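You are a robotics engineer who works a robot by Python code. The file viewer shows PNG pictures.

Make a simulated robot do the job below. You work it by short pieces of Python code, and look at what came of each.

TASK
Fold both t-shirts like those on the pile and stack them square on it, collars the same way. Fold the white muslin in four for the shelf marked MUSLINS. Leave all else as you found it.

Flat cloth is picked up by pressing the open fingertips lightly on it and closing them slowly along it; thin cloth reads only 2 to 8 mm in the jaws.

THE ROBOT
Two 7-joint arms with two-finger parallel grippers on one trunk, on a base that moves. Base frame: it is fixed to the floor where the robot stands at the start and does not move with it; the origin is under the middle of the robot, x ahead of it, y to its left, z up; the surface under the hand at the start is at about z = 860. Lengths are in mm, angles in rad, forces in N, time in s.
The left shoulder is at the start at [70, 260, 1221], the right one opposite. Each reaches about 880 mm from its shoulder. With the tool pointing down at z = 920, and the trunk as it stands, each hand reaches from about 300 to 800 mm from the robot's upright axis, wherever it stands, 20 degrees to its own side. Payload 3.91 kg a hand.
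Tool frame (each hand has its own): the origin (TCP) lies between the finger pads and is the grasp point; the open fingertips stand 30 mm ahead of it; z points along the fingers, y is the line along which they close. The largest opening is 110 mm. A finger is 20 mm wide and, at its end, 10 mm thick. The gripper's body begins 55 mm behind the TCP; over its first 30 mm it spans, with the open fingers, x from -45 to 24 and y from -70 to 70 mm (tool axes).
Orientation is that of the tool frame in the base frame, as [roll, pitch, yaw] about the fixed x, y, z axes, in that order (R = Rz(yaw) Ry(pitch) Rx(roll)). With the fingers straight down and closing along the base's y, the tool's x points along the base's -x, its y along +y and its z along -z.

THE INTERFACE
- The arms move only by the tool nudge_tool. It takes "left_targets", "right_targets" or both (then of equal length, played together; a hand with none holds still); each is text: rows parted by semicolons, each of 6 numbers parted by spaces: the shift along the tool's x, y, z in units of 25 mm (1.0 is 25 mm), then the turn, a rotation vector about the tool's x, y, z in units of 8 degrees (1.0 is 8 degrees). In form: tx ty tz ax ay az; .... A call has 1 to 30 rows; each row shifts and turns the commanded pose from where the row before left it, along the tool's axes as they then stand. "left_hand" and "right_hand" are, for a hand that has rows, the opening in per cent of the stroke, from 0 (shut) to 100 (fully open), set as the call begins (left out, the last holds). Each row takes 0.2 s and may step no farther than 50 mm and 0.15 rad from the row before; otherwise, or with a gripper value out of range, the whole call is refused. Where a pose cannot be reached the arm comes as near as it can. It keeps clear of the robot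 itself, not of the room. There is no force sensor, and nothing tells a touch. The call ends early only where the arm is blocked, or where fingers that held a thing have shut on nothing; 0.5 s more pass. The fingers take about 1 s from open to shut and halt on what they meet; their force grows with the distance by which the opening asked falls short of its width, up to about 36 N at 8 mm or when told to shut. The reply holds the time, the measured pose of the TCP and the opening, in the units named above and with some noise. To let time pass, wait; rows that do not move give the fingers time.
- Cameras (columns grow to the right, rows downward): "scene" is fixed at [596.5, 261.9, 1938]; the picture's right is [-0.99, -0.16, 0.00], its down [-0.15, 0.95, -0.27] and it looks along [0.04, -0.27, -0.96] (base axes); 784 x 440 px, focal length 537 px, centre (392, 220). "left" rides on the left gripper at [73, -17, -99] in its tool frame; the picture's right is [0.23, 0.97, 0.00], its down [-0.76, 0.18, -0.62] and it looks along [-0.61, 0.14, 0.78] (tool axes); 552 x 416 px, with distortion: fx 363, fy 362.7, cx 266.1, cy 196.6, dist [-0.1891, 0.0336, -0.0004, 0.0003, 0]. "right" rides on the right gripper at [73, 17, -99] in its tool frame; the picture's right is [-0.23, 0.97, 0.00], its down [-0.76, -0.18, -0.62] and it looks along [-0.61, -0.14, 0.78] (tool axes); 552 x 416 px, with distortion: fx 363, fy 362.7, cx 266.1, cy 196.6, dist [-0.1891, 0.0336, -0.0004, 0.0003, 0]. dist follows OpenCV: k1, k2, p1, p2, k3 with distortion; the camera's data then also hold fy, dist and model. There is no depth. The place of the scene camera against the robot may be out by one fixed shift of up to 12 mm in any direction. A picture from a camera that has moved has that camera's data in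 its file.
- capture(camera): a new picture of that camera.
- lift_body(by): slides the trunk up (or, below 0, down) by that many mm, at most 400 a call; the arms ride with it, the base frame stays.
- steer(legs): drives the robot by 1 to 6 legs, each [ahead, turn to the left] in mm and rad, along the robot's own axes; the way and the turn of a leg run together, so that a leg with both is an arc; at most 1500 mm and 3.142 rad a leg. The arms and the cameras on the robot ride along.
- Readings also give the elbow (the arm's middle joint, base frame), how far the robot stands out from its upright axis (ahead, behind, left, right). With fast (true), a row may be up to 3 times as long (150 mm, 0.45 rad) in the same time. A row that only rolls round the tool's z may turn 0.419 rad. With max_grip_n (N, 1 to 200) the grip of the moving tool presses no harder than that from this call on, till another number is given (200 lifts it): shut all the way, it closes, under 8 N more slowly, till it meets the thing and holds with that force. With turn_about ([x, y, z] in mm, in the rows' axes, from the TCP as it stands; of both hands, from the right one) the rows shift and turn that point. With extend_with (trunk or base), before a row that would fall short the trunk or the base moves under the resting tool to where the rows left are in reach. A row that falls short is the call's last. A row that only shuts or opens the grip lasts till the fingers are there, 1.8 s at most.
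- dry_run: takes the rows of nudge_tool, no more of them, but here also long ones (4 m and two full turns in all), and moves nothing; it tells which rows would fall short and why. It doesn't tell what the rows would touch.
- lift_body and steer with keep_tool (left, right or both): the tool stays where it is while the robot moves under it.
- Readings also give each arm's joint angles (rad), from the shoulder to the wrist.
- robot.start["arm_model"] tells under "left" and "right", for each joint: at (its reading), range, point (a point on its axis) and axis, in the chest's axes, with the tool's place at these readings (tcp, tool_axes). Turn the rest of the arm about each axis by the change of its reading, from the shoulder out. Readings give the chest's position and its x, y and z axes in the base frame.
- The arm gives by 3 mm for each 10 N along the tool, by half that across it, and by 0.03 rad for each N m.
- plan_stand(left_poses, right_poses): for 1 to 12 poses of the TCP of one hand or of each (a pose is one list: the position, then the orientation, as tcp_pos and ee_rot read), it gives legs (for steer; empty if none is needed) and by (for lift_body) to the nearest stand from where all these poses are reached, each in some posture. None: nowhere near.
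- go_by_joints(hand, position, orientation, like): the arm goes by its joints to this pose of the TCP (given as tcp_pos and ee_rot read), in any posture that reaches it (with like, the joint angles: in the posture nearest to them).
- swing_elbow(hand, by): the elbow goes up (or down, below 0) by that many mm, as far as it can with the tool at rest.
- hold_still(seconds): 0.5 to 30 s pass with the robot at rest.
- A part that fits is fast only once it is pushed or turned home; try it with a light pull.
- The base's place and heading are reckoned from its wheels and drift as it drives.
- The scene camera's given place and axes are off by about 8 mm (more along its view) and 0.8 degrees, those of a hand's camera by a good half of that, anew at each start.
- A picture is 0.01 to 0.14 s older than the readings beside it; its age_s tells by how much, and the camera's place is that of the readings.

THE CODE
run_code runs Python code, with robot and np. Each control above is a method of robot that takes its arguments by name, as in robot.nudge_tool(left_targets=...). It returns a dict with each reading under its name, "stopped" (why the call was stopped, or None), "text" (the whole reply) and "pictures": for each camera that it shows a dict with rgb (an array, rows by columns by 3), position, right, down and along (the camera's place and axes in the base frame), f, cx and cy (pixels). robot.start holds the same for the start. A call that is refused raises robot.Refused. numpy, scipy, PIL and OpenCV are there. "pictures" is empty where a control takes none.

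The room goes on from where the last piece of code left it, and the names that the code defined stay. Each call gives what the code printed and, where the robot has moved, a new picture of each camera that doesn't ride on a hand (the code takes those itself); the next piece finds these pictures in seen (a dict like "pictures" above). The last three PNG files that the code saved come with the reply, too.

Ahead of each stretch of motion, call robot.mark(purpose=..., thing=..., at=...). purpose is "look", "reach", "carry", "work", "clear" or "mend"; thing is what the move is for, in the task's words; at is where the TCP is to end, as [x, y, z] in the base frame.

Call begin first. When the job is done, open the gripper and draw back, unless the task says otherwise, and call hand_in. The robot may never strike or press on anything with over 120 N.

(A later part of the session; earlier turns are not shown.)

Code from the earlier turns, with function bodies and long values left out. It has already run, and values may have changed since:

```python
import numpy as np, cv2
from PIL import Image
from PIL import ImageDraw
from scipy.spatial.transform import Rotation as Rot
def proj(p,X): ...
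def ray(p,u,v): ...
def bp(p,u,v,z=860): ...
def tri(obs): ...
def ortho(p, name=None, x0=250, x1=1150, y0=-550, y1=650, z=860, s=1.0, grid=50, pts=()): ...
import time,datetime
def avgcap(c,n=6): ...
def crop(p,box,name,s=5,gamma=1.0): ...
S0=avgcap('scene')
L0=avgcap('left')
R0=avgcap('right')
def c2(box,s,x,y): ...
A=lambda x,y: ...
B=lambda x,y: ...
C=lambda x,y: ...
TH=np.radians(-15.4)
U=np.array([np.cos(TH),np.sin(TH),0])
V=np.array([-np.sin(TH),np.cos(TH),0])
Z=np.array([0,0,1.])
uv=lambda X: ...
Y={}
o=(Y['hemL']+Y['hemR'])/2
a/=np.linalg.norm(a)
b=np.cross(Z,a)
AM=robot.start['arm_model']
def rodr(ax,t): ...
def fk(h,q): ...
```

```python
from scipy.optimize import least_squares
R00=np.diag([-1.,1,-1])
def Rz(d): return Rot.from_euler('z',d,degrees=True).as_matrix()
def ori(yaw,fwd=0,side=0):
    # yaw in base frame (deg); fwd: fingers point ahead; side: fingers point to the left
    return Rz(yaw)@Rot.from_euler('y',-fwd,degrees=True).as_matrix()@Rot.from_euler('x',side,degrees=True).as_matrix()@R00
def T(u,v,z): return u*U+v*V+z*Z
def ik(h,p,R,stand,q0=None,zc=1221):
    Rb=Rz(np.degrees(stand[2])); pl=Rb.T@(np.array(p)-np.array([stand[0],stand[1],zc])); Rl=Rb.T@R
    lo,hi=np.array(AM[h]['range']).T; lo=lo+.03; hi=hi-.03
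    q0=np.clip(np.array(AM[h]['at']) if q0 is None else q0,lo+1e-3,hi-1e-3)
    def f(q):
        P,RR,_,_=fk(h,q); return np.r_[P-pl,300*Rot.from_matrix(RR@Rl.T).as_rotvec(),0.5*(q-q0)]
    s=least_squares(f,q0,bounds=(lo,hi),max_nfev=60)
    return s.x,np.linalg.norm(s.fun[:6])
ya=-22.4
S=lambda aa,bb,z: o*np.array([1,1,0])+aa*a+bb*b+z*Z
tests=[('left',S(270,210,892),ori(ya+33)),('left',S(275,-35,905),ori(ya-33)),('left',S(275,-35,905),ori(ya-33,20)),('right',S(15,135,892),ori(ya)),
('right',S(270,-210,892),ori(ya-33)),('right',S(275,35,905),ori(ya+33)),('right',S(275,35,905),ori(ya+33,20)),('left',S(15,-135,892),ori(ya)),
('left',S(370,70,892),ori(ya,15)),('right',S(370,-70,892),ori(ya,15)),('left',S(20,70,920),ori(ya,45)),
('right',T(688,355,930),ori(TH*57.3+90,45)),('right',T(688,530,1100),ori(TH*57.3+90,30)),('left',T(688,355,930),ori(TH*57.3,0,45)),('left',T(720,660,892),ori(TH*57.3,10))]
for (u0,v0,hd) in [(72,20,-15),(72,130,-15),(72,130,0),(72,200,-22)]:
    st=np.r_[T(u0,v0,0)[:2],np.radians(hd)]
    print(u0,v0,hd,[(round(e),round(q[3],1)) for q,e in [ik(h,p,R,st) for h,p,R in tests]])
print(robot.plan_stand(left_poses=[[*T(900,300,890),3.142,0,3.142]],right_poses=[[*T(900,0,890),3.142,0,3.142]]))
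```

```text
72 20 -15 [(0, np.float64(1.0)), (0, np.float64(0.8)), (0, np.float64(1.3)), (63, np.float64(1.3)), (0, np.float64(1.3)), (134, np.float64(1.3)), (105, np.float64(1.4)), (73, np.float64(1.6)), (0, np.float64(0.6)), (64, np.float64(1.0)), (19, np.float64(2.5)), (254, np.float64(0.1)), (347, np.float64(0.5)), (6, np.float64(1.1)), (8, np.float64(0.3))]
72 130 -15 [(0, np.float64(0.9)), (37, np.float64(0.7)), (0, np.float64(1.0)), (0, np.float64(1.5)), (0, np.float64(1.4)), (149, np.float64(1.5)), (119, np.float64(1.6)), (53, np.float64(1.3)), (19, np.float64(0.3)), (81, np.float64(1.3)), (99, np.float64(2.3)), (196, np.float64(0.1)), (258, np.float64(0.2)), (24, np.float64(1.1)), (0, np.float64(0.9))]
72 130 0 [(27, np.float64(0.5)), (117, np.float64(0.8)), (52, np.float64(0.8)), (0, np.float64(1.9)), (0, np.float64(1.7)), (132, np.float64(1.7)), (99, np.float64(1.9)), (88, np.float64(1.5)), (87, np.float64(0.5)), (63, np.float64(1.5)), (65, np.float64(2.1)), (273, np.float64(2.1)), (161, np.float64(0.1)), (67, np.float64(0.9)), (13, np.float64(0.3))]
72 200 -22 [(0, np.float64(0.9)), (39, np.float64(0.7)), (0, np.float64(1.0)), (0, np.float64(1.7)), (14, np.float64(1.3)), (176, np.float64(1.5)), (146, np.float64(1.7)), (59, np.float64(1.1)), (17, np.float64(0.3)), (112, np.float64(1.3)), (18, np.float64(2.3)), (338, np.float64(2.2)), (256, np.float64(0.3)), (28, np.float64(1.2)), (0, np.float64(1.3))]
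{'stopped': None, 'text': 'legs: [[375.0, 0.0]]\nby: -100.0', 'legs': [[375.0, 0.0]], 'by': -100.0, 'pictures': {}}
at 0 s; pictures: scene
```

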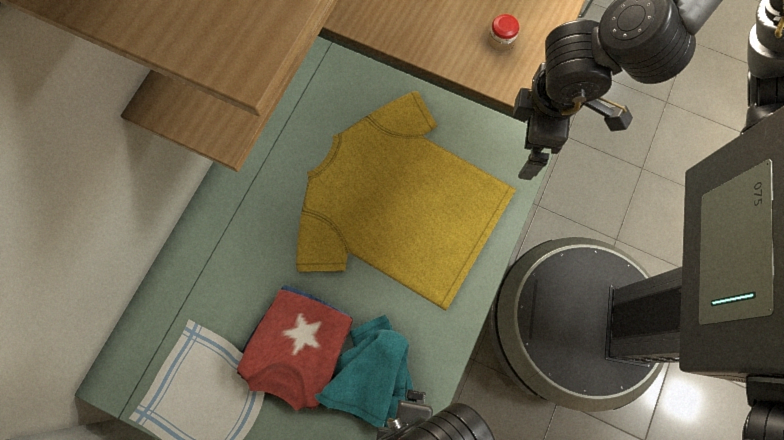

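```python
def jac(h,q):
    P,RR,pts,axs=fk(h,q)
    J=np.vstack([np.cross(axs,P-pts).T,300*axs.T]); return P,RR,J,pts
def ik(h,p,R,stand,q0=None,zc=1221,it=60):
    Rb=Rz(np.degrees(stand[2])); pl=Rb.T@(np.array(p)-np.array([stand[0],stand[1],zc])); Rl=Rb.T@R
    lo,hi=np.array(AM[h]['range']).T; lo=lo+.02; hi=hi-.02
    q=np.clip(np.array(AM[h]['at']) if q0 is None else np.array(q0),lo,hi)
    for i in range(it):
        P,RR,J,_=jac(h,q); e=np.r_[pl-P,300*cv2.Rodrigues(Rl@RR.T)[0].ravel()]
        if np.linalg.norm(e)<.3: break
        free=np.ones(7,bool)
        for k in range(3):
            Jf=J*free; dq=Jf.T@np.linalg.solve(Jf@Jf.T+400*np.eye(6),e)
            bad=((q<=lo+1e-6)&(dq<0))|((q>=hi-1e-6)&(dq>0))
            if not bad.any(): break
            free&=~bad
        dq*=min(1,.3/max(1e-9,np.abs(dq).max())); q=np.clip(q+dq,lo,hi)
    return q,np.linalg.norm(e)
np.set_printoptions(precision=2,suppress=True,linewidth=170)
st=np.array([0,0,0.])
for h,sg in [('left',1),('right',-1)]:
  for p in [(400,-100*sg,892),(400,100*sg,892),(620,-40*sg,892),(620,200*sg,892)]:
    q0=np.array(AM[h]['at']); q0[6]=0
    best=None
    for j7 in [-2,0,2]:
        q0[6]=j7
        q,e=ik(h,p,ori(180),st,q0)
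        if best is None or e<best[1]: best=(q,e)
    q,e=best
    print(h,p,round(e),q,'elbow',(fk(h,q)[2][3]+[0,0,1221]).round())
for h in ['left','right']:
    for sgn in (1,-1):
        r=robot.dry_run(**{h+'_targets':';'.join([f'0 0 0 0 0 {sgn*2.5}']*9)}); print(h,sgn,r['text'])
```

```text
left (400, -100, 892) 0 [ 1.66 -0.3  -1.92  1.57 -1.19  0.09  0.31] elbow [ 422.  119. 1243.]
left (400, 100, 892) 0 [ 1.77  0.16 -2.12  2.11 -1.02 -0.08  0.3 ] elbow [ 443.  294. 1282.]
left (620, -40, 892) 2 [ 1.67 -0.38 -2.45  0.74 -0.91  0.7  -0.24] elbow [ 414.  101. 1230.]
left (620, 200, 892) 0 [ 1.76  0.22 -2.31  1.28 -0.94  0.37 -0.46] elbow [ 441.  320. 1271.]
right (400, 100, 892) 0 [ 1.84 -0.38 -2.15  1.62 -0.88  0.22  0.43] elbow [ 404.  -95. 1296.]
right (400, -100, 892) 0 [ 1.92  0.04 -2.36  2.12 -0.74 -0.04  0.34] elbow [ 433. -255. 1332.]
right (620, 40, 892) 2 [ 1.67 -0.38 -2.45  0.74 -0.91  0.69 -0.24] elbow [ 414. -101. 1230.]
right (620, -200, 892) 0 [ 1.84  0.15 -2.55  1.33 -0.69  0.46 -0.31] elbow [ 440. -298. 1297.]
left 1 every row is in reach
left -1 left hand would fall short: row 2, 3, 4, 5, 6, 7, 8, 9 (row 2: joint 5, 7 at its end (1 is at the shoulder); short by 1.0 mm and 0.105 rad; another posture of the arm reaches the last pose; with extend_with the robot looks for a place from which the rows are in reach)
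right 1 every row is in reach
right -1 right hand would fall short: row 1, 2, 3, 4, 5, 6, 7, 8, 9 (row 1: joint 3, 7 at its end (1 is at the shoulder); short by 1.0 mm and 0.227 rad; another posture of the arm reaches the last pose; with extend_with the robot looks for a place from which the rows are in reach)
at 0 s; pictures: scene
```

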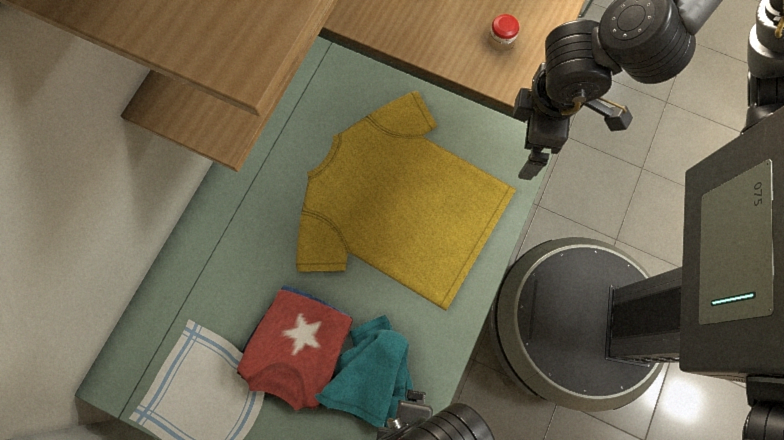

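```python
RF=np.diag([1.,-1,-1])   # camera on the far side
def ori(yaw,fwd=0,side=0):
    return Rz(yaw)@Rot.from_euler('y',-fwd,degrees=True).as_matrix()@Rot.from_euler('x',side,degrees=True).as_matrix()@RF
QN={'left':np.array([1.8,0.3,-2.2,1.5,-1.1,0.3,-0.3]),'right':np.array([1.8,0.3,-2.2,1.5,-1.1,0.3,-0.3])}
def armpts(h,q,stand,zc=1221):
    P,RR,pts,_=fk(h,q); Rb=Rz(np.degrees(stand[2])); off=np.array([stand[0],stand[1],zc])
    segs=[(pts[1],pts[3],55),(pts[3],pts[4],52),(pts[4],pts[5],48),(pts[5],P-RR[:,2]*85,45),(P+RR@[0,-45,-70],P+RR@[0,45,-70],35),(P+RR@[30,0,-110],P+RR@[73,0,-105],25)]
    out=[]
    for p0,p1,r in segs:
        for t in np.linspace(0,1,6): out.append([*(Rb@(p0+(p1-p0)*t)+off),r])
    return np.array(out)
def clear(ql,qr,stand,zc=1221):
    A_=armpts('left',ql,stand,zc);B_=armpts('right',qr,stand,zc)
    D=np.linalg.norm(A_[:,None,:3]-B_[None,:,:3],axis=-1)-A_[:,None,3]-B_[None,:,3]
    return D.min()
pairs=[((S(270,210,892),ori(ya+33)),(S(15,135,892),ori(ya))),
((S(275,-35,905),ori(ya-33,20)),(S(15,40,900),ori(ya,0,30))),
((S(15,-135,892),ori(ya)),(S(270,-210,892),ori(ya-33))),
((S(15,-40,900),ori(ya,0,-30)),(S(275,35,905),ori(ya+33,20))),
((S(370,70,892),ori(ya,20,-15)),(S(370,-70,892),ori(ya,20,15))),
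((S(40,70,920),ori(ya,35,-20)),(S(40,-70,920),ori(ya,35,20))),
((T(700,640,892),ori(-15)),(T(688,355,930),ori(40,25))),
((T(700,740,992),ori(-15)),(T(688,530,1100),ori(40,25)))]
for (u0,v0,hd) in [(72,20,-12),(72,100,-17),(72,150,-22),(72,150,5)]:
  for zc in (1221,):
    st=np.r_[T(u0,v0,0)[:2],np.radians(hd)]; print(u0,v0,hd,zc)
    for l,r in pairs:
        ql,el=ik('left',*l,st,QN['left'],zc); qr,er=ik('right',*r,st,QN['right'],zc)
        print('  ',round(el),round(er),round(clear(ql,qr,st,zc)),ql,qr)
```

```text
72 20 -12 1221
   0 45 54 [ 1.66  0.14 -2.29  0.84 -1.06  0.52 -0.37] [ 1.42 -0.38 -1.61  1.24 -1.45 -0.15  0.22]
   0 0 73 [ 1.72 -0.03 -2.2   1.25 -0.71  0.13 -0.93] [ 1.54  0.01 -1.88  1.92 -0.8  -0.36  0.39]
   0 0 127 [ 1.71 -0.25 -1.96  1.82 -1.12  0.03  0.3 ] [ 1.69  0.27 -2.09  1.33 -1.12  0.22  0.27]
   0 0 84 [ 1.57  0.4  -1.95  2.14 -0.71 -0.15 -0.14] [ 1.69 -0.22 -2.19  1.03 -0.84  0.13 -0.58]
   0 0 19 [ 1.56 -0.   -2.21  0.67 -0.64  0.46 -0.79] [ 1.61  0.04 -2.13  0.96 -0.74  0.11 -0.36]
   0 0 33 [ 1.58  0.68 -2.05  2.42 -0.63 -0.84 -0.54] [ 1.81 -0.33 -2.22  2.31 -1.34 -0.84  1.23]
   33 86 200 [ 1.55  0.51 -2.55  0.39 -0.92  0.86 -1.39] [ 1.33 -0.38 -1.32  0.69 -1.01 -0.38 -1.67]
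   82 254 206 [ 1.72  0.62 -2.55  0.4  -1.01  0.86 -1.58] [ 1.71 -0.38 -1.6   0.85 -1.06  0.14 -1.19]
72 100 -17 1221
   0 12 67 [ 1.67  0.18 -2.22  1.   -1.07  0.41 -0.19] [ 1.47 -0.38 -1.69  1.34 -1.45 -0.07  0.24]
   0 0 75 [ 1.71 -0.1  -2.19  1.19 -0.75  0.13 -0.83] [ 1.54  0.14 -1.9   2.04 -0.78 -0.35  0.27]
   0 0 121 [ 1.7  -0.36 -1.95  1.64 -1.14  0.09  0.33] [ 1.69  0.29 -2.13  1.26 -1.1   0.27  0.1 ]
   0 0 84 [ 1.55  0.27 -1.92  2.1  -0.74 -0.23  0.02] [ 1.71 -0.13 -2.18  1.15 -0.8   0.1  -0.66]
   0 0 19 [ 1.57 -0.01 -2.18  0.75 -0.67  0.36 -0.68] [ 1.6   0.08 -2.14  0.95 -0.7   0.17 -0.48]
   0 0 33 [ 1.65  0.37 -2.12  2.43 -0.86 -0.99 -0.  ] [ 1.81 -0.19 -2.3   2.42 -1.23 -0.99  1.05]
   0 55 208 [ 1.7   0.63 -2.55  0.8  -0.91  0.66 -1.18] [ 1.42 -0.38 -1.53  0.77 -0.99 -0.21 -1.53]
   33 220 178 [ 1.68  0.59 -2.55  0.26 -1.26  0.92 -1.74] [ 1.74 -0.38 -1.59  0.91 -1.1   0.16 -1.22]
72 150 -22 1221
   0 1 83 [ 1.69  0.23 -2.18  1.11 -1.08  0.35 -0.07] [ 1.49 -0.38 -1.71  1.39 -1.45 -0.06  0.21]
   0 0 81 [ 1.71 -0.11 -2.19  1.17 -0.77  0.12 -0.76] [ 1.54  0.19 -1.9   2.05 -0.76 -0.29  0.15]
   0 0 93 [ 1.65 -0.38 -1.91  1.51 -1.21  0.1   0.32] [ 1.68  0.22 -2.17  1.12 -1.09  0.34 -0.04]
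   0 0 82 [ 1.55  0.22 -1.91  2.08 -0.75 -0.28  0.12] [ 1.7  -0.14 -2.19  1.13 -0.78  0.13 -0.74]
   0 0 19 [ 1.59  0.04 -2.16  0.83 -0.68  0.28 -0.6 ] [ 1.59  0.02 -2.16  0.82 -0.69  0.27 -0.58]
   0 0 33 [ 1.73  0.14 -2.21  2.43 -1.03 -1.03  0.46] [ 1.75  0.05 -2.22  2.42 -1.08 -1.02  0.59]
   0 49 218 [ 1.8   0.79 -2.49  1.1  -0.94  0.46 -1.06] [ 1.45 -0.38 -1.6   0.82 -0.97 -0.14 -1.51]
   0 210 227 [ 1.85  0.76 -2.55  0.63 -1.23  0.74 -1.55] [ 1.74 -0.38 -1.56  0.96 -1.12  0.15 -1.26]
72 150 5 1221
   59 0 19 [ 1.68 -0.38 -2.55  0.74 -0.65  0.73  0.03] [ 1.69  0.07 -1.98  1.98 -1.16 -0.04  0.78]
   95 0 29 [ 1.4  -0.38 -1.63  0.88 -1.02 -0.18 -1.44] [ 1.55  0.66 -2.02  2.46 -0.77 -0.64  0.4 ]
   123 0 207 [ 1.24 -0.38 -1.53  1.52 -1.45 -0.32 -0.22] [ 1.84  1.02 -2.25  1.73 -1.11  0.07  0.17]
   0 0 84 [ 1.54 -0.26 -1.87  1.63 -0.76  0.04 -0.17] [ 1.81  0.54 -2.25  1.77 -0.83 -0.21 -0.5 ]
   107 0 101 [ 1.43 -0.38 -1.85  0.54 -0.82  0.21 -1.03] [ 1.73  0.83 -2.22  1.56 -0.68 -0.11 -0.41]
   0 73 38 [ 1.62 -0.05 -1.98  2.04 -0.72 -0.7  -0.3 ] [ 1.51  0.73 -2.55  2.49  0.06 -1.4  -0.57]
   46 0 147 [ 1.53 -0.03 -2.55  0.33 -0.93  0.89 -1.18] [ 1.77  0.08 -2.17  1.38 -0.7  -0.   -0.81]
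   74 24 64 [ 1.7   0.11 -2.55  0.38 -0.99  0.93 -1.34] [ 1.96 -0.38 -2.31  0.71 -0.7   0.61 -0.71]
at 0 s; pictures: none, as the robot has not moved
```

```python
robot.mark(purpose='reach',thing='yellow t-shirt',at=[780,85,892])
r=robot.steer(legs=[[0,0.82]]); print(r['text'])
def big(p,name,s=2,gamma=1.):
    a_=(255*(p['rgb']/255.)**gamma).astype(np.uint8)
    im=Image.fromarray(a_); im.resize((im.width*s,im.height*s),Image.BICUBIC).save(name)
L1=avgcap('left',2);R1=avgcap('right',2);S1=avgcap('scene',4)
big(L1,'a.png');big(R1,'b.png');big(S1,'c.png')
```

```text
t: 5.7
left_tcp_pos: [406.5, 511.3, 1085.2]
left_ee_rot: [-3.14, 0.002, -2.806]
left_opening: 110.0
left_joint angles: [2.197, 0.632, -2.25, 1.634, -1.262, 0.475, 2.477]
left_elbow: [168.0, 550.0, 1392.0]
right_tcp_pos: [456.0, 32.6, 1202.1]
right_ee_rot: [-3.142, 0.0, -2.806]
right_opening: 110.0
right_joint angles: [2.59, 0.223, -2.196, 1.957, -0.867, 0.792, -3.009]
right_elbow: [371.9, -209.0, 1530.0]
trunk travel left (down, up): [-731.0, 209.0]
robot x, y, heading: [1.5, 6.4, 0.336]
stands out: [610.0, 280.0, 550.0, 390.0]
chest position: [0.2, 0.2, 1220.6]
chest axes: [[0.9439, 0.3301, -0.0002], [-0.3301, 0.9439, -0.0001], [0.0001, 0.0001, 1.0]]
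stopped in leg 1: the robot was blocked (the scanner: something stands in an arm's way); the commanded pose is now the measured one
at 6 s; pictures: scene, a.png, b.png, c.png
```

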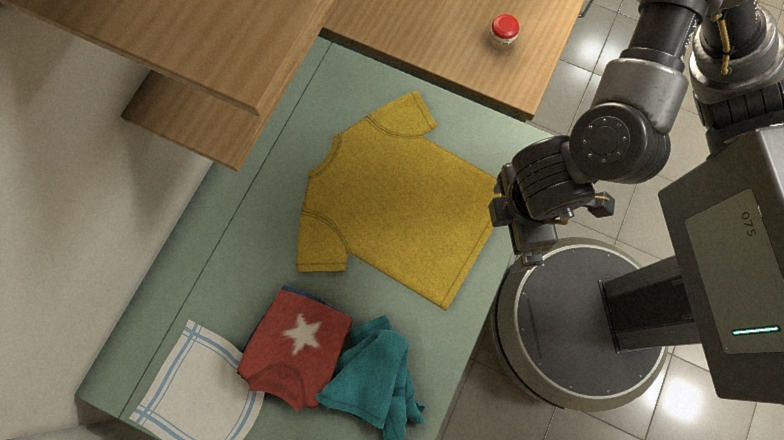

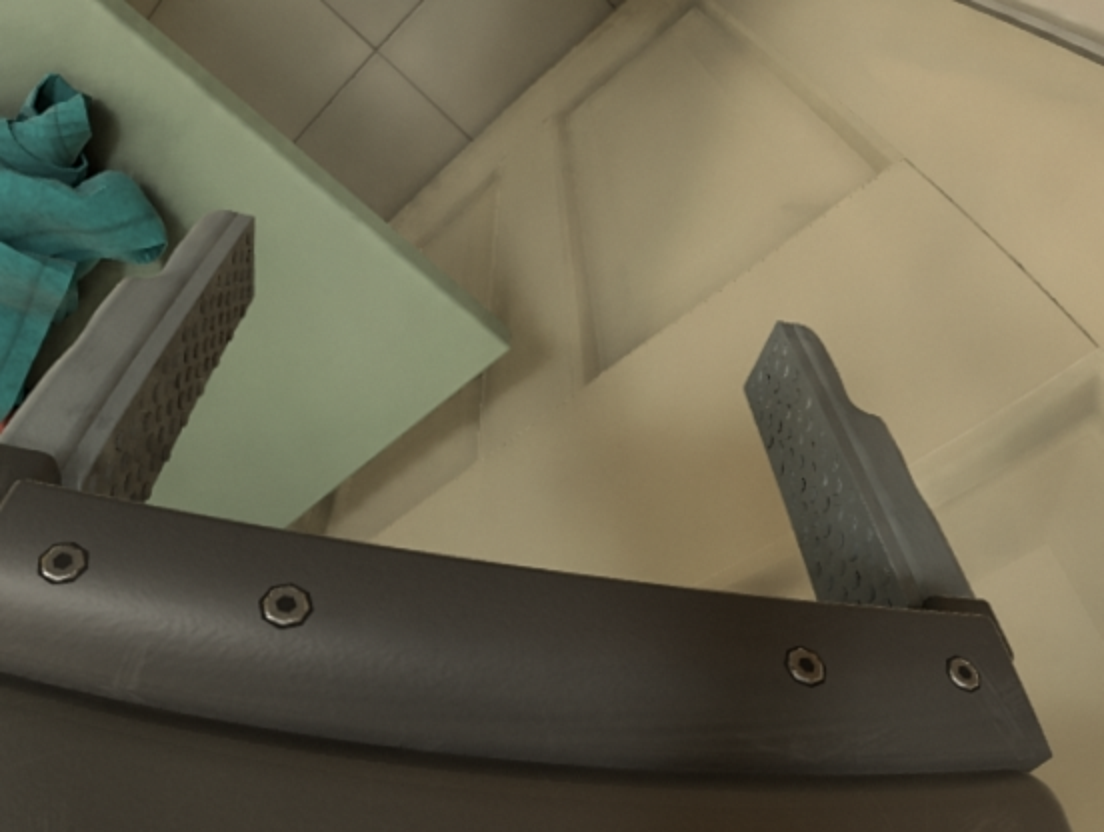

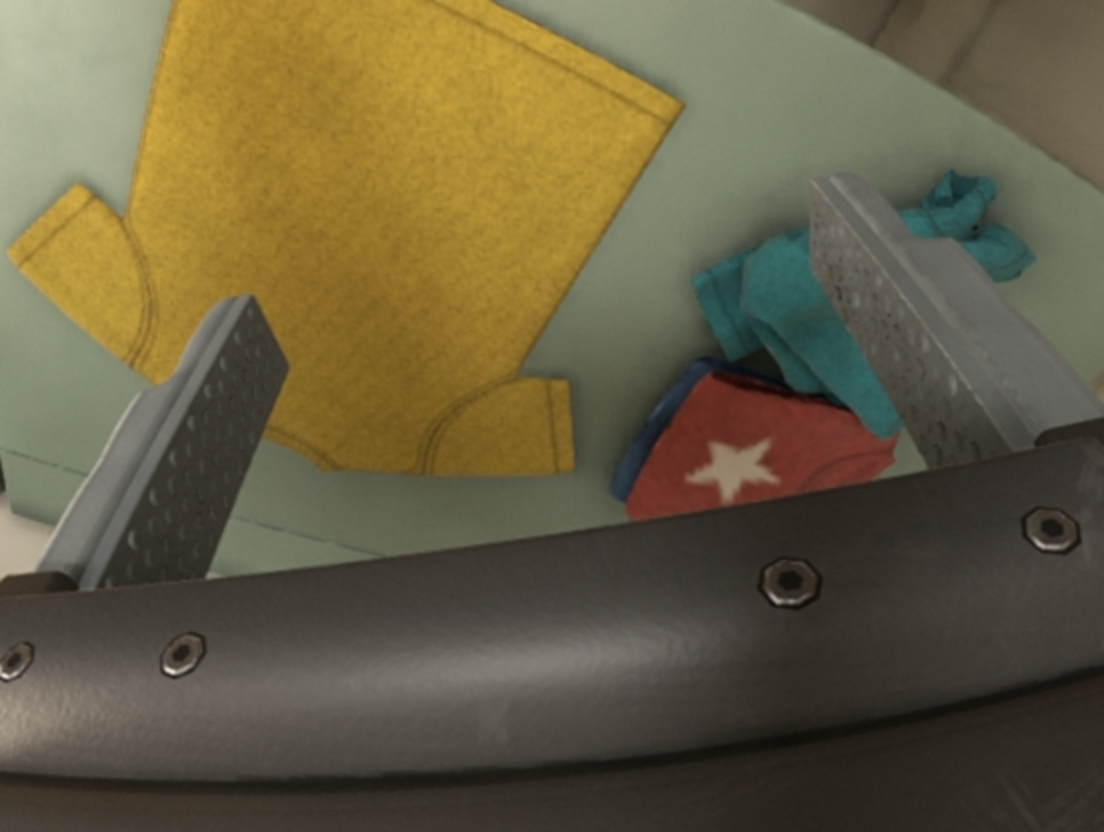

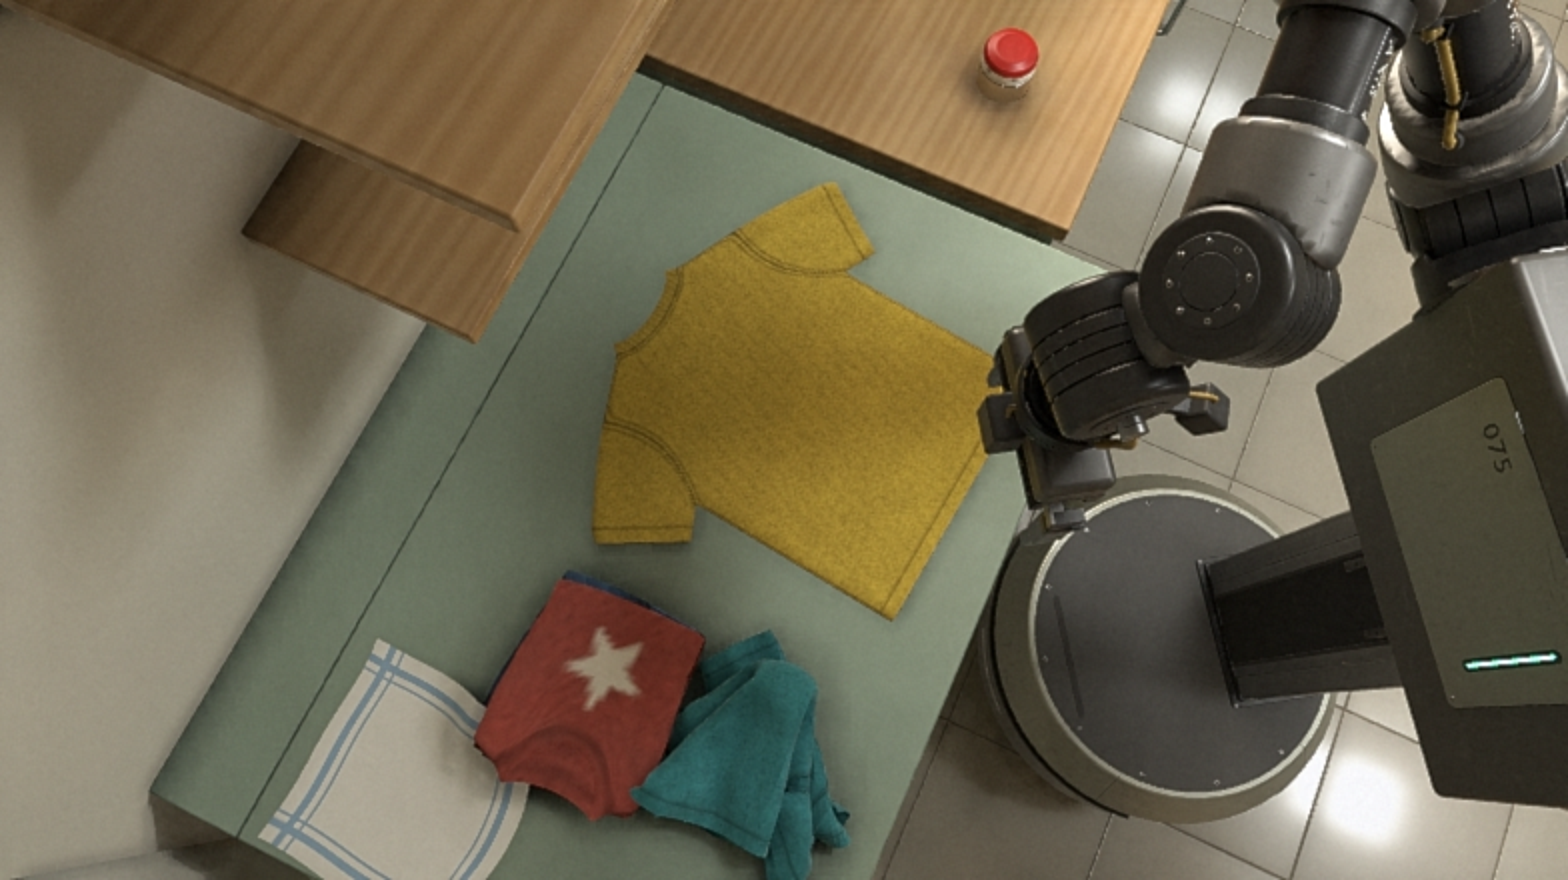

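```python
h2=lambda x,y:(x/2-.25,y/2-.25)
for q in [(390,216),(475,138),(622,2)]:
    X=bp(L1,*h2(*q),0); print('floor line',X.round(),uv(X))
print('table corner',tri([(L0,*h2(964,182)),(L1,*h2(510,347))]))
print('panel corner',tri([(L0,*h2(1003,217)),(L1,*h2(585,385))]))
print(uv(L1['position']),L1['position'])
for n,r0,r1 in [('hemL',(945,42),(685,103)),('slRt',(297,356),(7,254)),('slRl',(367,270),(79,183)),('neckL',(642,488),(330,471)),('slLt',(884,424),(574,471)),('teal',(978,208),(692,281))]:
    print(n,tri([(R0,*h2(*r0)),(R1,*h2(*r1))]))
crop(L1,(180,0,552,320),'a.png',s=3,gamma=1.3)
crop(S1,(0,340,200,440),'b.png',s=6,gamma=.7)
q=np.array([2.197, 0.632, -2.25, 1.634, -1.262, 0.475, 2.477])
P=armpts('left',q,(1.5,6.4,.336)); print(np.c_[P[:,:3]@U,P[:,:3]@V,P[:,2],P[:,:3]@V+P[:,3]].round()[::2])
```

```text
floor line [937. 545.   0.] [759. 774.]
floor line [735. 603.   0.] [548. 776.]
floor line [425. 681.   0.] [229. 769.]
table corner (array([557.5, 590.1, 831. ]), array([1., 1.]))
panel corner (array([580.5, 662.3, 789.8]), array([3., 3.]))
[205. 545.] [ 342.9  471.2 1183.4]
hemL (array([502.6, 132.9, 845. ]), array([1.9, 1.9]))
slRt (array([ 648.6, -361.9,  839.2]), array([2.3, 2.3]))
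slRl (array([ 583.4, -274.2,  849.4]), array([1.1, 1.1]))
neckL (array([ 874.9, -115.4,  821.4]), array([0.5, 0.5]))
slLt (array([837.4, 110.1, 832.8]), array([0.1, 0.1]))
teal (array([629. , 166.9, 842.8]), array([0.7, 0.7]))
[[ -91.  260. 1221.  315.]
 [ -48.  389. 1290.  444.]
 [  -6.  517. 1358.  572.]
 [  16.  582. 1393.  634.]
 [ 107.  578. 1373.  630.]
 [ 199.  575. 1354.  627.]
 [ 245.  573. 1344.  621.]
 [ 249.  587. 1317.  635.]
 [ 253.  600. 1289.  648.]
 [ 255.  607. 1276.  652.]
 [ 255.  607. 1234.  652.]
 [ 255.  607. 1192.  652.]
 [ 281.  570. 1156.  605.]
 [ 260.  600. 1156.  635.]
 [ 240.  629. 1156.  664.]
 [ 231.  590. 1196.  615.]
 [ 217.  580. 1194.  605.]
 [ 202.  570. 1192.  595.]]
at 6 s; pictures: a.png, b.png
```

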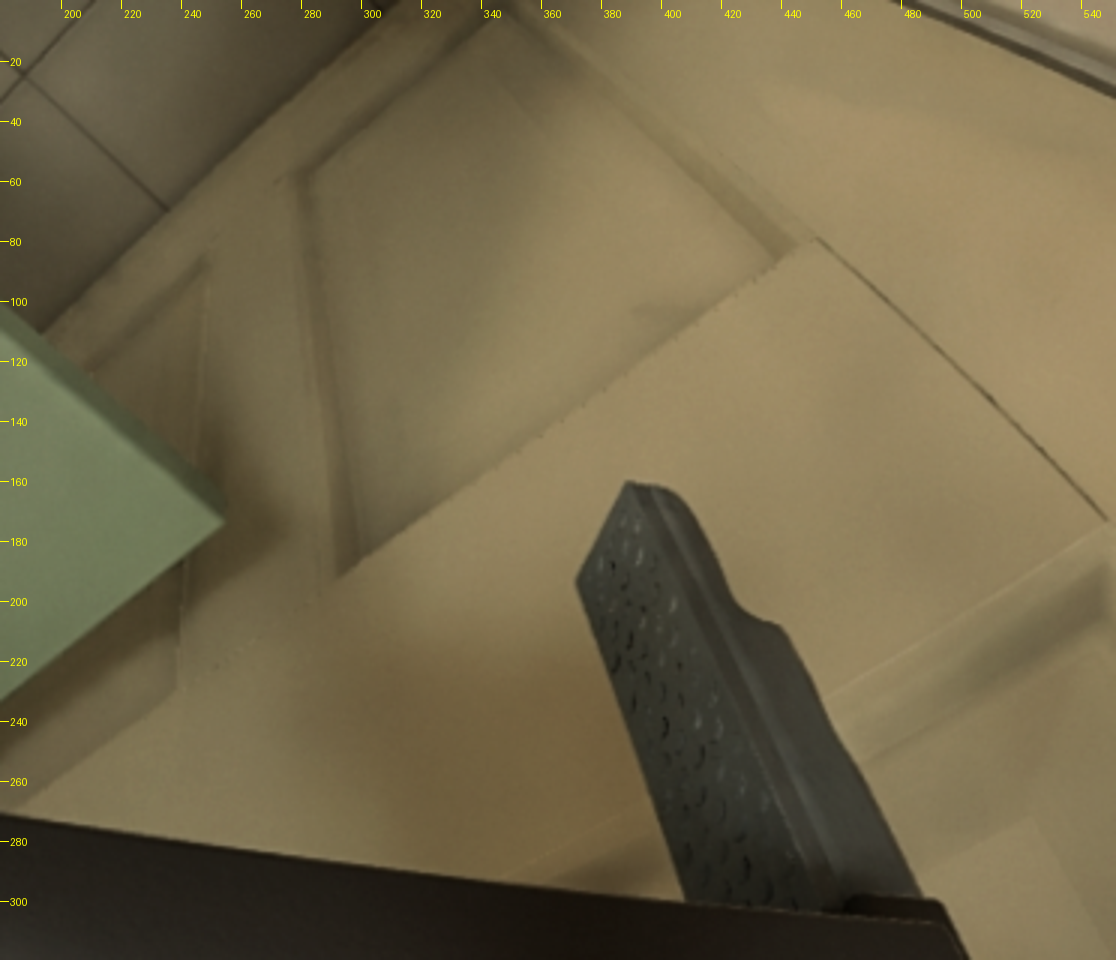

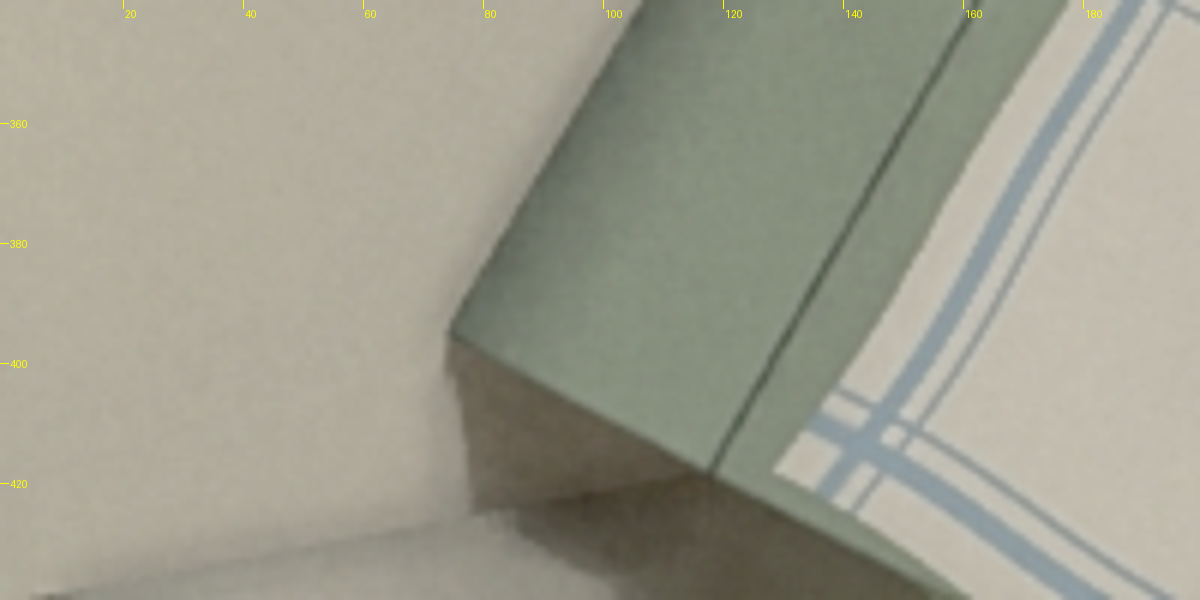

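```python
for (u0,v0,hd) in [(100,75,-12),(100,75,-16),(100,110,-18)]:
  for zc in (1221,1300):
    st=np.r_[T(u0,v0,0)[:2],np.radians(hd)]; print(u0,v0,hd,zc)
    for l,r in pairs[:6]:
        ql,el=ik('left',*l,st,QN['left'],zc); qr,er=ik('right',*r,st,QN['right'],zc)
        print('  ',round(el),round(er),round(clear(ql,qr,st,zc)),ql,qr)
from scipy.spatial.transform import Slerp
CMD={}; ST={}
def upd(r):
    for k,v in r.items():
        if k not in('pictures','text'): ST[k]=v
def meas(n=4):
    rs=[robot.capture(camera='left') for i in range(n)]; upd(rs[-1]); out={}
    for h in('left','right'):
        out[h]=(np.mean([r[h+'_tcp_pos'] for r in rs],0),Rot.from_euler('xyz',[r[h+'_ee_rot'] for r in rs]).mean().as_matrix())
    return out
def sync(hs=('left','right')):
    m=meas()
    for h in hs: CMD[h]=m[h]
def stand(): return np.array(ST['robot x, y, heading'])
def rowtext(h,poses):
    p,R=CMD[h]; rows=[]
    for p1,R1 in poses:
        t=R.T@(p1-p)/25; w=np.degrees(Rot.from_matrix(R.T@R1).as_rotvec())/8
        rows.append(' '.join(f'{x:.4f}' for x in (*t,*w))); p,R=p1,R1
    return ';'.join(rows)
def ease(n):
    t=np.arange(1,n+1)/n; return 0.45*t+0.55*(t*t*(3-2*t))
def path(h,keys,n,start=None,smooth=True,ez=True):
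    # keys: list of (p,R) or (p,R,t); a smooth curve from the commanded pose through the keys, in n rows
    from scipy.interpolate import PchipInterpolator
    k0=CMD[h] if start is None else start
    P=np.array([k0[0]]+[k[0] for k in keys],float); Rs=Rot.from_matrix([k0[1]]+[k[1] for k in keys])
    if len(keys[0])==3: s=np.array([0]+[k[2] for k in keys],float)
    else:
        d=np.maximum(np.linalg.norm(np.diff(P,axis=0),axis=1),250*(Rs[:-1].inv()*Rs[1:]).magnitude())+1e-3; s=np.r_[0,np.cumsum(d)]
    s/=s[-1]; t=np.clip(ease(n) if ez else np.arange(1,n+1)/n,0,1)
    Q=PchipInterpolator(s,P)(t) if smooth else np.stack([np.interp(t,s,P[:,i]) for i in range(3)],1)
    return list(zip(Q,Slerp(s,Rs)(t).as_matrix()))
def steps(h,poses):
    p,R=CMD[h]; m=[0,0]
    for p1,R1 in poses:
        m=[max(m[0],np.linalg.norm(p1-p)),max(m[1],Rot.from_matrix(R.T@R1).magnitude())]; p,R=p1,R1
    return np.round(m,3)
def dry(L=None,R=None):
    kw={}
    if L: kw['left_targets']=rowtext('left',L); print('L steps',steps('left',L))
    if R: kw['right_targets']=rowtext('right',R); print('R steps',steps('right',R))
    t=robot.dry_run(**kw)['text']; print(t); return t
def go(L=None,R=None,lo=None,ro=None,**kw):
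    # lo, ro: openings in mm
    if L: kw['left_targets']=rowtext('left',L)
    if R: kw['right_targets']=rowtext('right',R)
    if lo is not None: kw['left_hand']=lo/1.1
    if ro is not None: kw['right_hand']=ro/1.1
    r=robot.nudge_tool(**kw); upd(r)
    if L: CMD['left']=L[-1]
    if R: CMD['right']=R[-1]
    for h,q in(('left',L),('right',R)):
        if q:
            e=np.array(r[h+'_tcp_pos'])-CMD[h][0]; ea=(Rot.from_euler('xyz',r[h+'_ee_rot'])*Rot.from_matrix(CMD[h][1]).inv()).as_rotvec()
            print(h,'at',r[h+'_tcp_pos'],'err',e.round(1),(1000*ea).round(),'open',r[h+'_opening'],'q',r[h+'_joint angles'],'elb',uv(r[h+'_elbow']),r[h+'_elbow'][2])
    if r['stopped'] or 'short' in r['text']: print('!!',r['text'])
    return r
def hold(h,n=1): return [CMD[h]]*n
sync(); print(CMD,ST.keys())
```

```text
100 75 -12 1221
   0 7 58 [ 1.68  0.14 -2.2   1.06 -1.07  0.39 -0.2 ] [ 1.48 -0.38 -1.7   1.4  -1.45 -0.07  0.4 ]
   0 0 68 [ 1.72 -0.13 -2.16  1.26 -0.75  0.09 -0.83] [ 1.54  0.12 -1.91  2.13 -0.81 -0.47  0.44]
   0 0 127 [ 1.63 -0.38 -1.87  1.71 -1.24  0.02  0.33] [ 1.72  0.43 -2.1   1.53 -1.11  0.15  0.28]
   0 0 84 [ 1.55  0.24 -1.92  2.15 -0.74 -0.25  0.01] [ 1.73 -0.04 -2.16  1.36 -0.84 -0.02 -0.51]
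   0 0 19 [ 1.59 -0.03 -2.16  0.84 -0.67  0.31 -0.69] [ 1.65  0.23 -2.12  1.25 -0.72 -0.01 -0.34]
   0 12 30 [ 1.62  0.37 -2.1   2.47 -0.84 -1.   -0.08] [ 1.81 -0.38 -2.35  2.49 -1.45 -0.94  1.53]
100 75 -12 1300
   0 7 53 [ 1.53  0.09 -2.24  0.9  -0.98  0.36 -0.24] [ 1.25 -0.38 -1.7   1.24 -1.45 -0.28  0.23]
   0 0 68 [ 1.57 -0.17 -2.25  1.13 -0.66  0.05 -0.89] [ 1.35  0.14 -1.99  1.99 -0.69 -0.55  0.2 ]
   0 0 127 [ 1.41 -0.38 -1.94  1.56 -1.26 -0.15  0.19] [ 1.56  0.39 -2.14  1.41 -1.    0.08  0.23]
   0 0 84 [ 1.38  0.23 -2.01  2.   -0.65 -0.31 -0.2 ] [ 1.58 -0.08 -2.23  1.23 -0.75 -0.08 -0.58]
   0 0 19 [ 1.42 -0.1  -2.23  0.61 -0.57  0.35 -0.74] [ 1.5   0.18 -2.16  1.1  -0.61 -0.03 -0.4 ]
   0 11 38 [ 1.28  0.53 -2.05  2.29 -0.43 -1.05 -0.77] [ 1.56 -0.38 -2.55  2.31 -1.45 -1.14  1.48]
100 75 -16 1221
   0 27 93 [ 1.7   0.27 -2.19  1.19 -1.06  0.33 -0.14] [ 1.45 -0.38 -1.66  1.41 -1.45 -0.11  0.33]
   0 0 76 [ 1.74 -0.04 -2.17  1.37 -0.75  0.03 -0.79] [ 1.54  0.06 -1.9   2.07 -0.81 -0.42  0.39]
   0 0 127 [ 1.7  -0.34 -1.94  1.79 -1.15  0.03  0.43] [ 1.7   0.32 -2.09  1.43 -1.11  0.19  0.24]
   0 0 84 [ 1.55  0.3  -1.94  2.21 -0.74 -0.3   0.04] [ 1.72 -0.14 -2.16  1.25 -0.83  0.03 -0.56]
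   0 0 19 [ 1.61  0.1  -2.14  1.   -0.66  0.23 -0.65] [ 1.63  0.12 -2.12  1.13 -0.72  0.05 -0.38]
   4 4 32 [ 1.83  0.26 -2.55  2.49 -0.23 -1.08 -0.29] [ 1.8  -0.38 -2.29  2.46 -1.45 -0.94  1.43]
100 75 -16 1300
   0 26 86 [ 1.55  0.22 -2.22  1.05 -0.97  0.29 -0.18] [ 1.21 -0.38 -1.66  1.25 -1.45 -0.33  0.15]
   0 0 77 [ 1.58 -0.08 -2.24  1.24 -0.66 -0.01 -0.85] [ 1.36  0.07 -1.98  1.93 -0.69 -0.5   0.16]
   0 0 127 [ 1.52 -0.36 -2.06  1.65 -1.1  -0.09  0.32] [ 1.55  0.28 -2.14  1.31 -1.01  0.12  0.18]
   0 0 84 [ 1.37  0.3  -2.02  2.06 -0.64 -0.37 -0.17] [ 1.56 -0.18 -2.23  1.12 -0.75 -0.02 -0.63]
   0 0 19 [ 1.45  0.04 -2.2   0.82 -0.57  0.24 -0.7 ] [ 1.48  0.07 -2.17  0.97 -0.62  0.04 -0.44]
   0 0 33 [ 1.2   0.63 -1.98  2.34 -0.44 -1.11 -0.81] [ 1.56 -0.38 -2.45  2.27 -1.44 -1.1   1.35]
100 110 -18 1221
   0 12 92 [ 1.7   0.26 -2.17  1.22 -1.07  0.31 -0.07] [ 1.47 -0.38 -1.7   1.46 -1.45 -0.08  0.35]
   0 0 76 [ 1.73 -0.08 -2.16  1.32 -0.77  0.04 -0.75] [ 1.54  0.12 -1.9   2.12 -0.79 -0.41  0.32]
   0 0 121 [ 1.67 -0.38 -1.91  1.68 -1.18  0.05  0.41] [ 1.71  0.34 -2.11  1.4  -1.1   0.21  0.16]
   0 0 84 [ 1.54  0.24 -1.92  2.17 -0.75 -0.32  0.11] [ 1.73 -0.1  -2.16  1.3  -0.82  0.02 -0.6 ]
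   0 0 19 [ 1.61  0.08 -2.14  1.   -0.67  0.2  -0.6 ] [ 1.63  0.14 -2.12  1.12 -0.71  0.07 -0.43]
   1 4 31 [ 1.88  0.04 -2.55  2.49 -0.42 -1.13  0.13] [ 1.85 -0.38 -2.4   2.49 -1.3  -1.04  1.36]
100 110 -18 1300
   0 11 86 [ 1.55  0.22 -2.21  1.08 -0.98  0.26 -0.12] [ 1.24 -0.38 -1.71  1.29 -1.45 -0.29  0.18]
   0 0 78 [ 1.58 -0.12 -2.24  1.2  -0.68 -0.   -0.81] [ 1.36  0.14 -1.99  1.98 -0.68 -0.48  0.09]
   0 0 125 [ 1.44 -0.38 -1.97  1.53 -1.21 -0.11  0.27] [ 1.56  0.3  -2.15  1.28 -1.    0.15  0.11]
   0 0 84 [ 1.37  0.24 -2.    2.03 -0.65 -0.39 -0.11] [ 1.57 -0.14 -2.23  1.17 -0.73 -0.03 -0.66]
   0 0 19 [ 1.45  0.02 -2.19  0.82 -0.58  0.21 -0.66] [ 1.48  0.09 -2.17  0.97 -0.6   0.07 -0.49]
   0 0 33 [ 1.29  0.47 -2.06  2.33 -0.6  -1.18 -0.49] [ 1.57 -0.32 -2.49  2.31 -1.37 -1.18  1.25]
Traceback (most recent call last):
  File "code11", line 67, in <module>
    sync(); print(CMD,ST.keys())
    ~~~~^^
  File "code11", line 19, in sync
    m=meas()
  File "code11", line 16, in meas
    out[h]=(np.mean([r[h+'_tcp_pos'] for r in rs],0),Rot.from_euler('xyz',[r[h+'_ee_rot'] for r in rs]).mean().as_matrix())
                     ~^^^^^^^^^^^^^^
KeyError: 'left_tcp_pos'
at 6 s; pictures: none, as the robot has not moved
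```

```python
c=robot.capture(camera='left'); print({k:v for k,v in c.items() if k!='pictures'}); print(c['pictures']['left']['position'])
print(r.keys())
```

```text
{'stopped': None, 'text': 'taken', 'taken': ''}
[ 342.9  471.2 1183.4]
Traceback (most recent call last):
  File "code12", line 3, in <module>
    print(r.keys())
          ^^^^^^
AttributeError: 'tuple' object has no attribute 'keys'
at 6 s; pictures: none, as the robot has not moved
```

```python
def sync(r,hs=('left','right')):
    upd(r)
    for h in hs: CMD[h]=(np.array(r[h+'_tcp_pos'],float),Rot.from_euler('xyz',r[h+'_ee_rot']).as_matrix())
sync({'left_tcp_pos':[406.5,511.3,1085.2],'left_ee_rot':[-3.14,.002,-2.806],'right_tcp_pos':[456.0,32.6,1202.1],'right_ee_rot':[-3.142,0,-2.806],'robot x, y, heading':[1.5,6.4,.336]})
def herr(h,p,R,st,zc=1221):
    return ik(h,p,R,st,QN[h],zc)[1]
for d in (110,130,150):
    for hd in (-14,-12,-10,-8):
        st=np.array([1.5+d*np.cos(.336),6.4+d*np.sin(.336),np.radians(hd)])
        print(d,hd,uv(st),[round(x) for x in (herr('right',S(8,130,892),ori(ya),st),herr('left',S(8,-135,892),ori(ya),st),herr('left',S(275,-35,905),ori(ya-33,20),st),herr('left',S(370,70,892),ori(ya,20,-15),st))])
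```

```text
110 -14 [90. 69.] [18, 0, 0, 0]
110 -12 [90. 69.] [8, 0, 0, 0]
110 -10 [90. 69.] [0, 0, 0, 0]
110 -8 [90. 69.] [0, 5, 0, 0]
130 -14 [107.  80.] [12, 0, 0, 0]
130 -12 [107.  80.] [3, 0, 0, 0]
130 -10 [107.  80.] [0, 7, 0, 0]
130 -8 [107.  80.] [0, 16, 0, 0]
150 -14 [123.  92.] [7, 3, 0, 0]
150 -12 [123.  92.] [0, 11, 0, 0]
150 -10 [123.  92.] [0, 19, 0, 0]
150 -8 [123.  92.] [0, 27, 0, 0]
at 6 s; pictures: none, as the robot has not moved
```

```python
def rel(x,y,z,st=None):
    st=stand() if st is None else st
    return Rz(np.degrees(st[2]))@np.array([x,y,0.])+np.array([st[0],st[1],z])
hd=np.degrees(.336)
pl0=CMD['left'][0]; pl1=rel(560,160,1050); pr0=CMD['right'][0]; pr1=rel(410,-110,1080)
Lp=path('left',[((pl0+pl1)/2,ori(hd+100),.5),(pl1,ori(hd+20),1)],30)
Rp=path('right',[((pr0+pr1)/2,ori(hd+84),.5),(pr1,ori(hd-12),1)],30)
t=dry(Lp,Rp)
if 'every row is in reach' in t:
    robot.mark(purpose='reach',thing='yellow t-shirt',at=[780,85,892])
    r=go(Lp,Rp,lo=45,ro=45)
    print(r['text'])
```

```text
L steps [7.93 0.12]
R steps [5.36 0.14]
every row is in reach
left at [477.3, 341.9, 1050.1] err [-0.1 -0.2  0.1] [ 2.  4. -1.] open 44.6 q [2.112, 0.251, -2.224, 1.621, -1.045, 0.499, 0.105] elb [141. 498.] 1397.0
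right at [425.0, 37.6, 1080.0] err [ 0.2 -0.1  0. ] [1. 3. 0.] open 44.6 q [2.227, 0.253, -1.981, 2.155, -1.026, 0.408, 0.52] elb [494. -57.] 1439.0
t: 12.1
left_tcp_pos: [477.3, 341.9, 1050.1]
left_ee_rot: [-3.138, 0.002, 0.684]
left_opening: 44.6
left_joint angles: [2.112, 0.251, -2.224, 1.621, -1.045, 0.499, 0.105]
left_elbow: [268.0, 443.0, 1397.0]
right_tcp_pos: [425.0, 37.6, 1080.0]
right_ee_rot: [-3.14, 0.003, 0.127]
right_opening: 44.6
right_joint angles: [2.227, 0.253, -1.981, 2.155, -1.026, 0.408, 0.52]
right_elbow: [461.0, -186.0, 1439.0]
left joints allow a turn about the tool's z of: [3.142, -2.967]
right joints allow a turn about the tool's z of: [2.443, -3.491]
trunk travel left (down, up): [-731.0, 209.0]
robot x, y, heading: [1.5, 6.4, 0.336]
stands out: [650.0, 280.0, 410.0, 400.0]
chest position: [0.4, 0.0, 1220.7]
chest axes: [[0.9439, 0.3302, -0.0003], [-0.3302, 0.9439, 0.0001], [0.0003, 0.0, 1.0]]
at 12 s; pictures: scene
```

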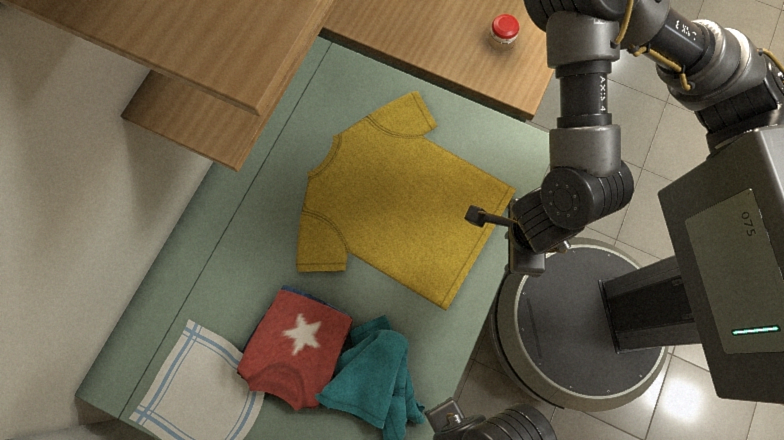

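```python
L2=avgcap('left',2);R2=avgcap('right',2);S2=avgcap('scene',2)
r=robot.steer(legs=[[110,0],[6,-0.51]]); print(r['text']); sync(r)
L3=avgcap('left',3);R3=avgcap('right',3);S3=avgcap('scene',4)
big(L3,'a.png');big(R3,'b.png');big(L2,'c.png')
```

```text
t: 15.4
left_tcp_pos: [692.2, 96.3, 1049.5]
left_ee_rot: [-3.138, 0.002, 0.164]
left_opening: 44.6
left_joint angles: [2.11, 0.251, -2.224, 1.62, -1.045, 0.499, 0.105]
left_elbow: [561.0, 288.0, 1396.0]
right_tcp_pos: [495.3, -141.4, 1079.8]
right_ee_rot: [-3.142, -0.002, -0.391]
right_opening: 44.6
right_joint angles: [2.227, 0.25, -1.979, 2.157, -1.028, 0.405, 0.524]
right_elbow: [415.0, -353.0, 1439.0]
trunk travel left (down, up): [-731.0, 209.0]
robot x, y, heading: [108.8, 32.8, -0.181]
stands out: [650.0, 280.0, 410.0, 400.0]
chest position: [108.3, 36.6, 1220.7]
chest axes: [[0.9831, -0.1829, -0.0004], [0.1829, 0.9831, -0.0005], [0.0005, 0.0004, 1.0]]
at 15 s; pictures: scene, a.png, b.png, c.png
```

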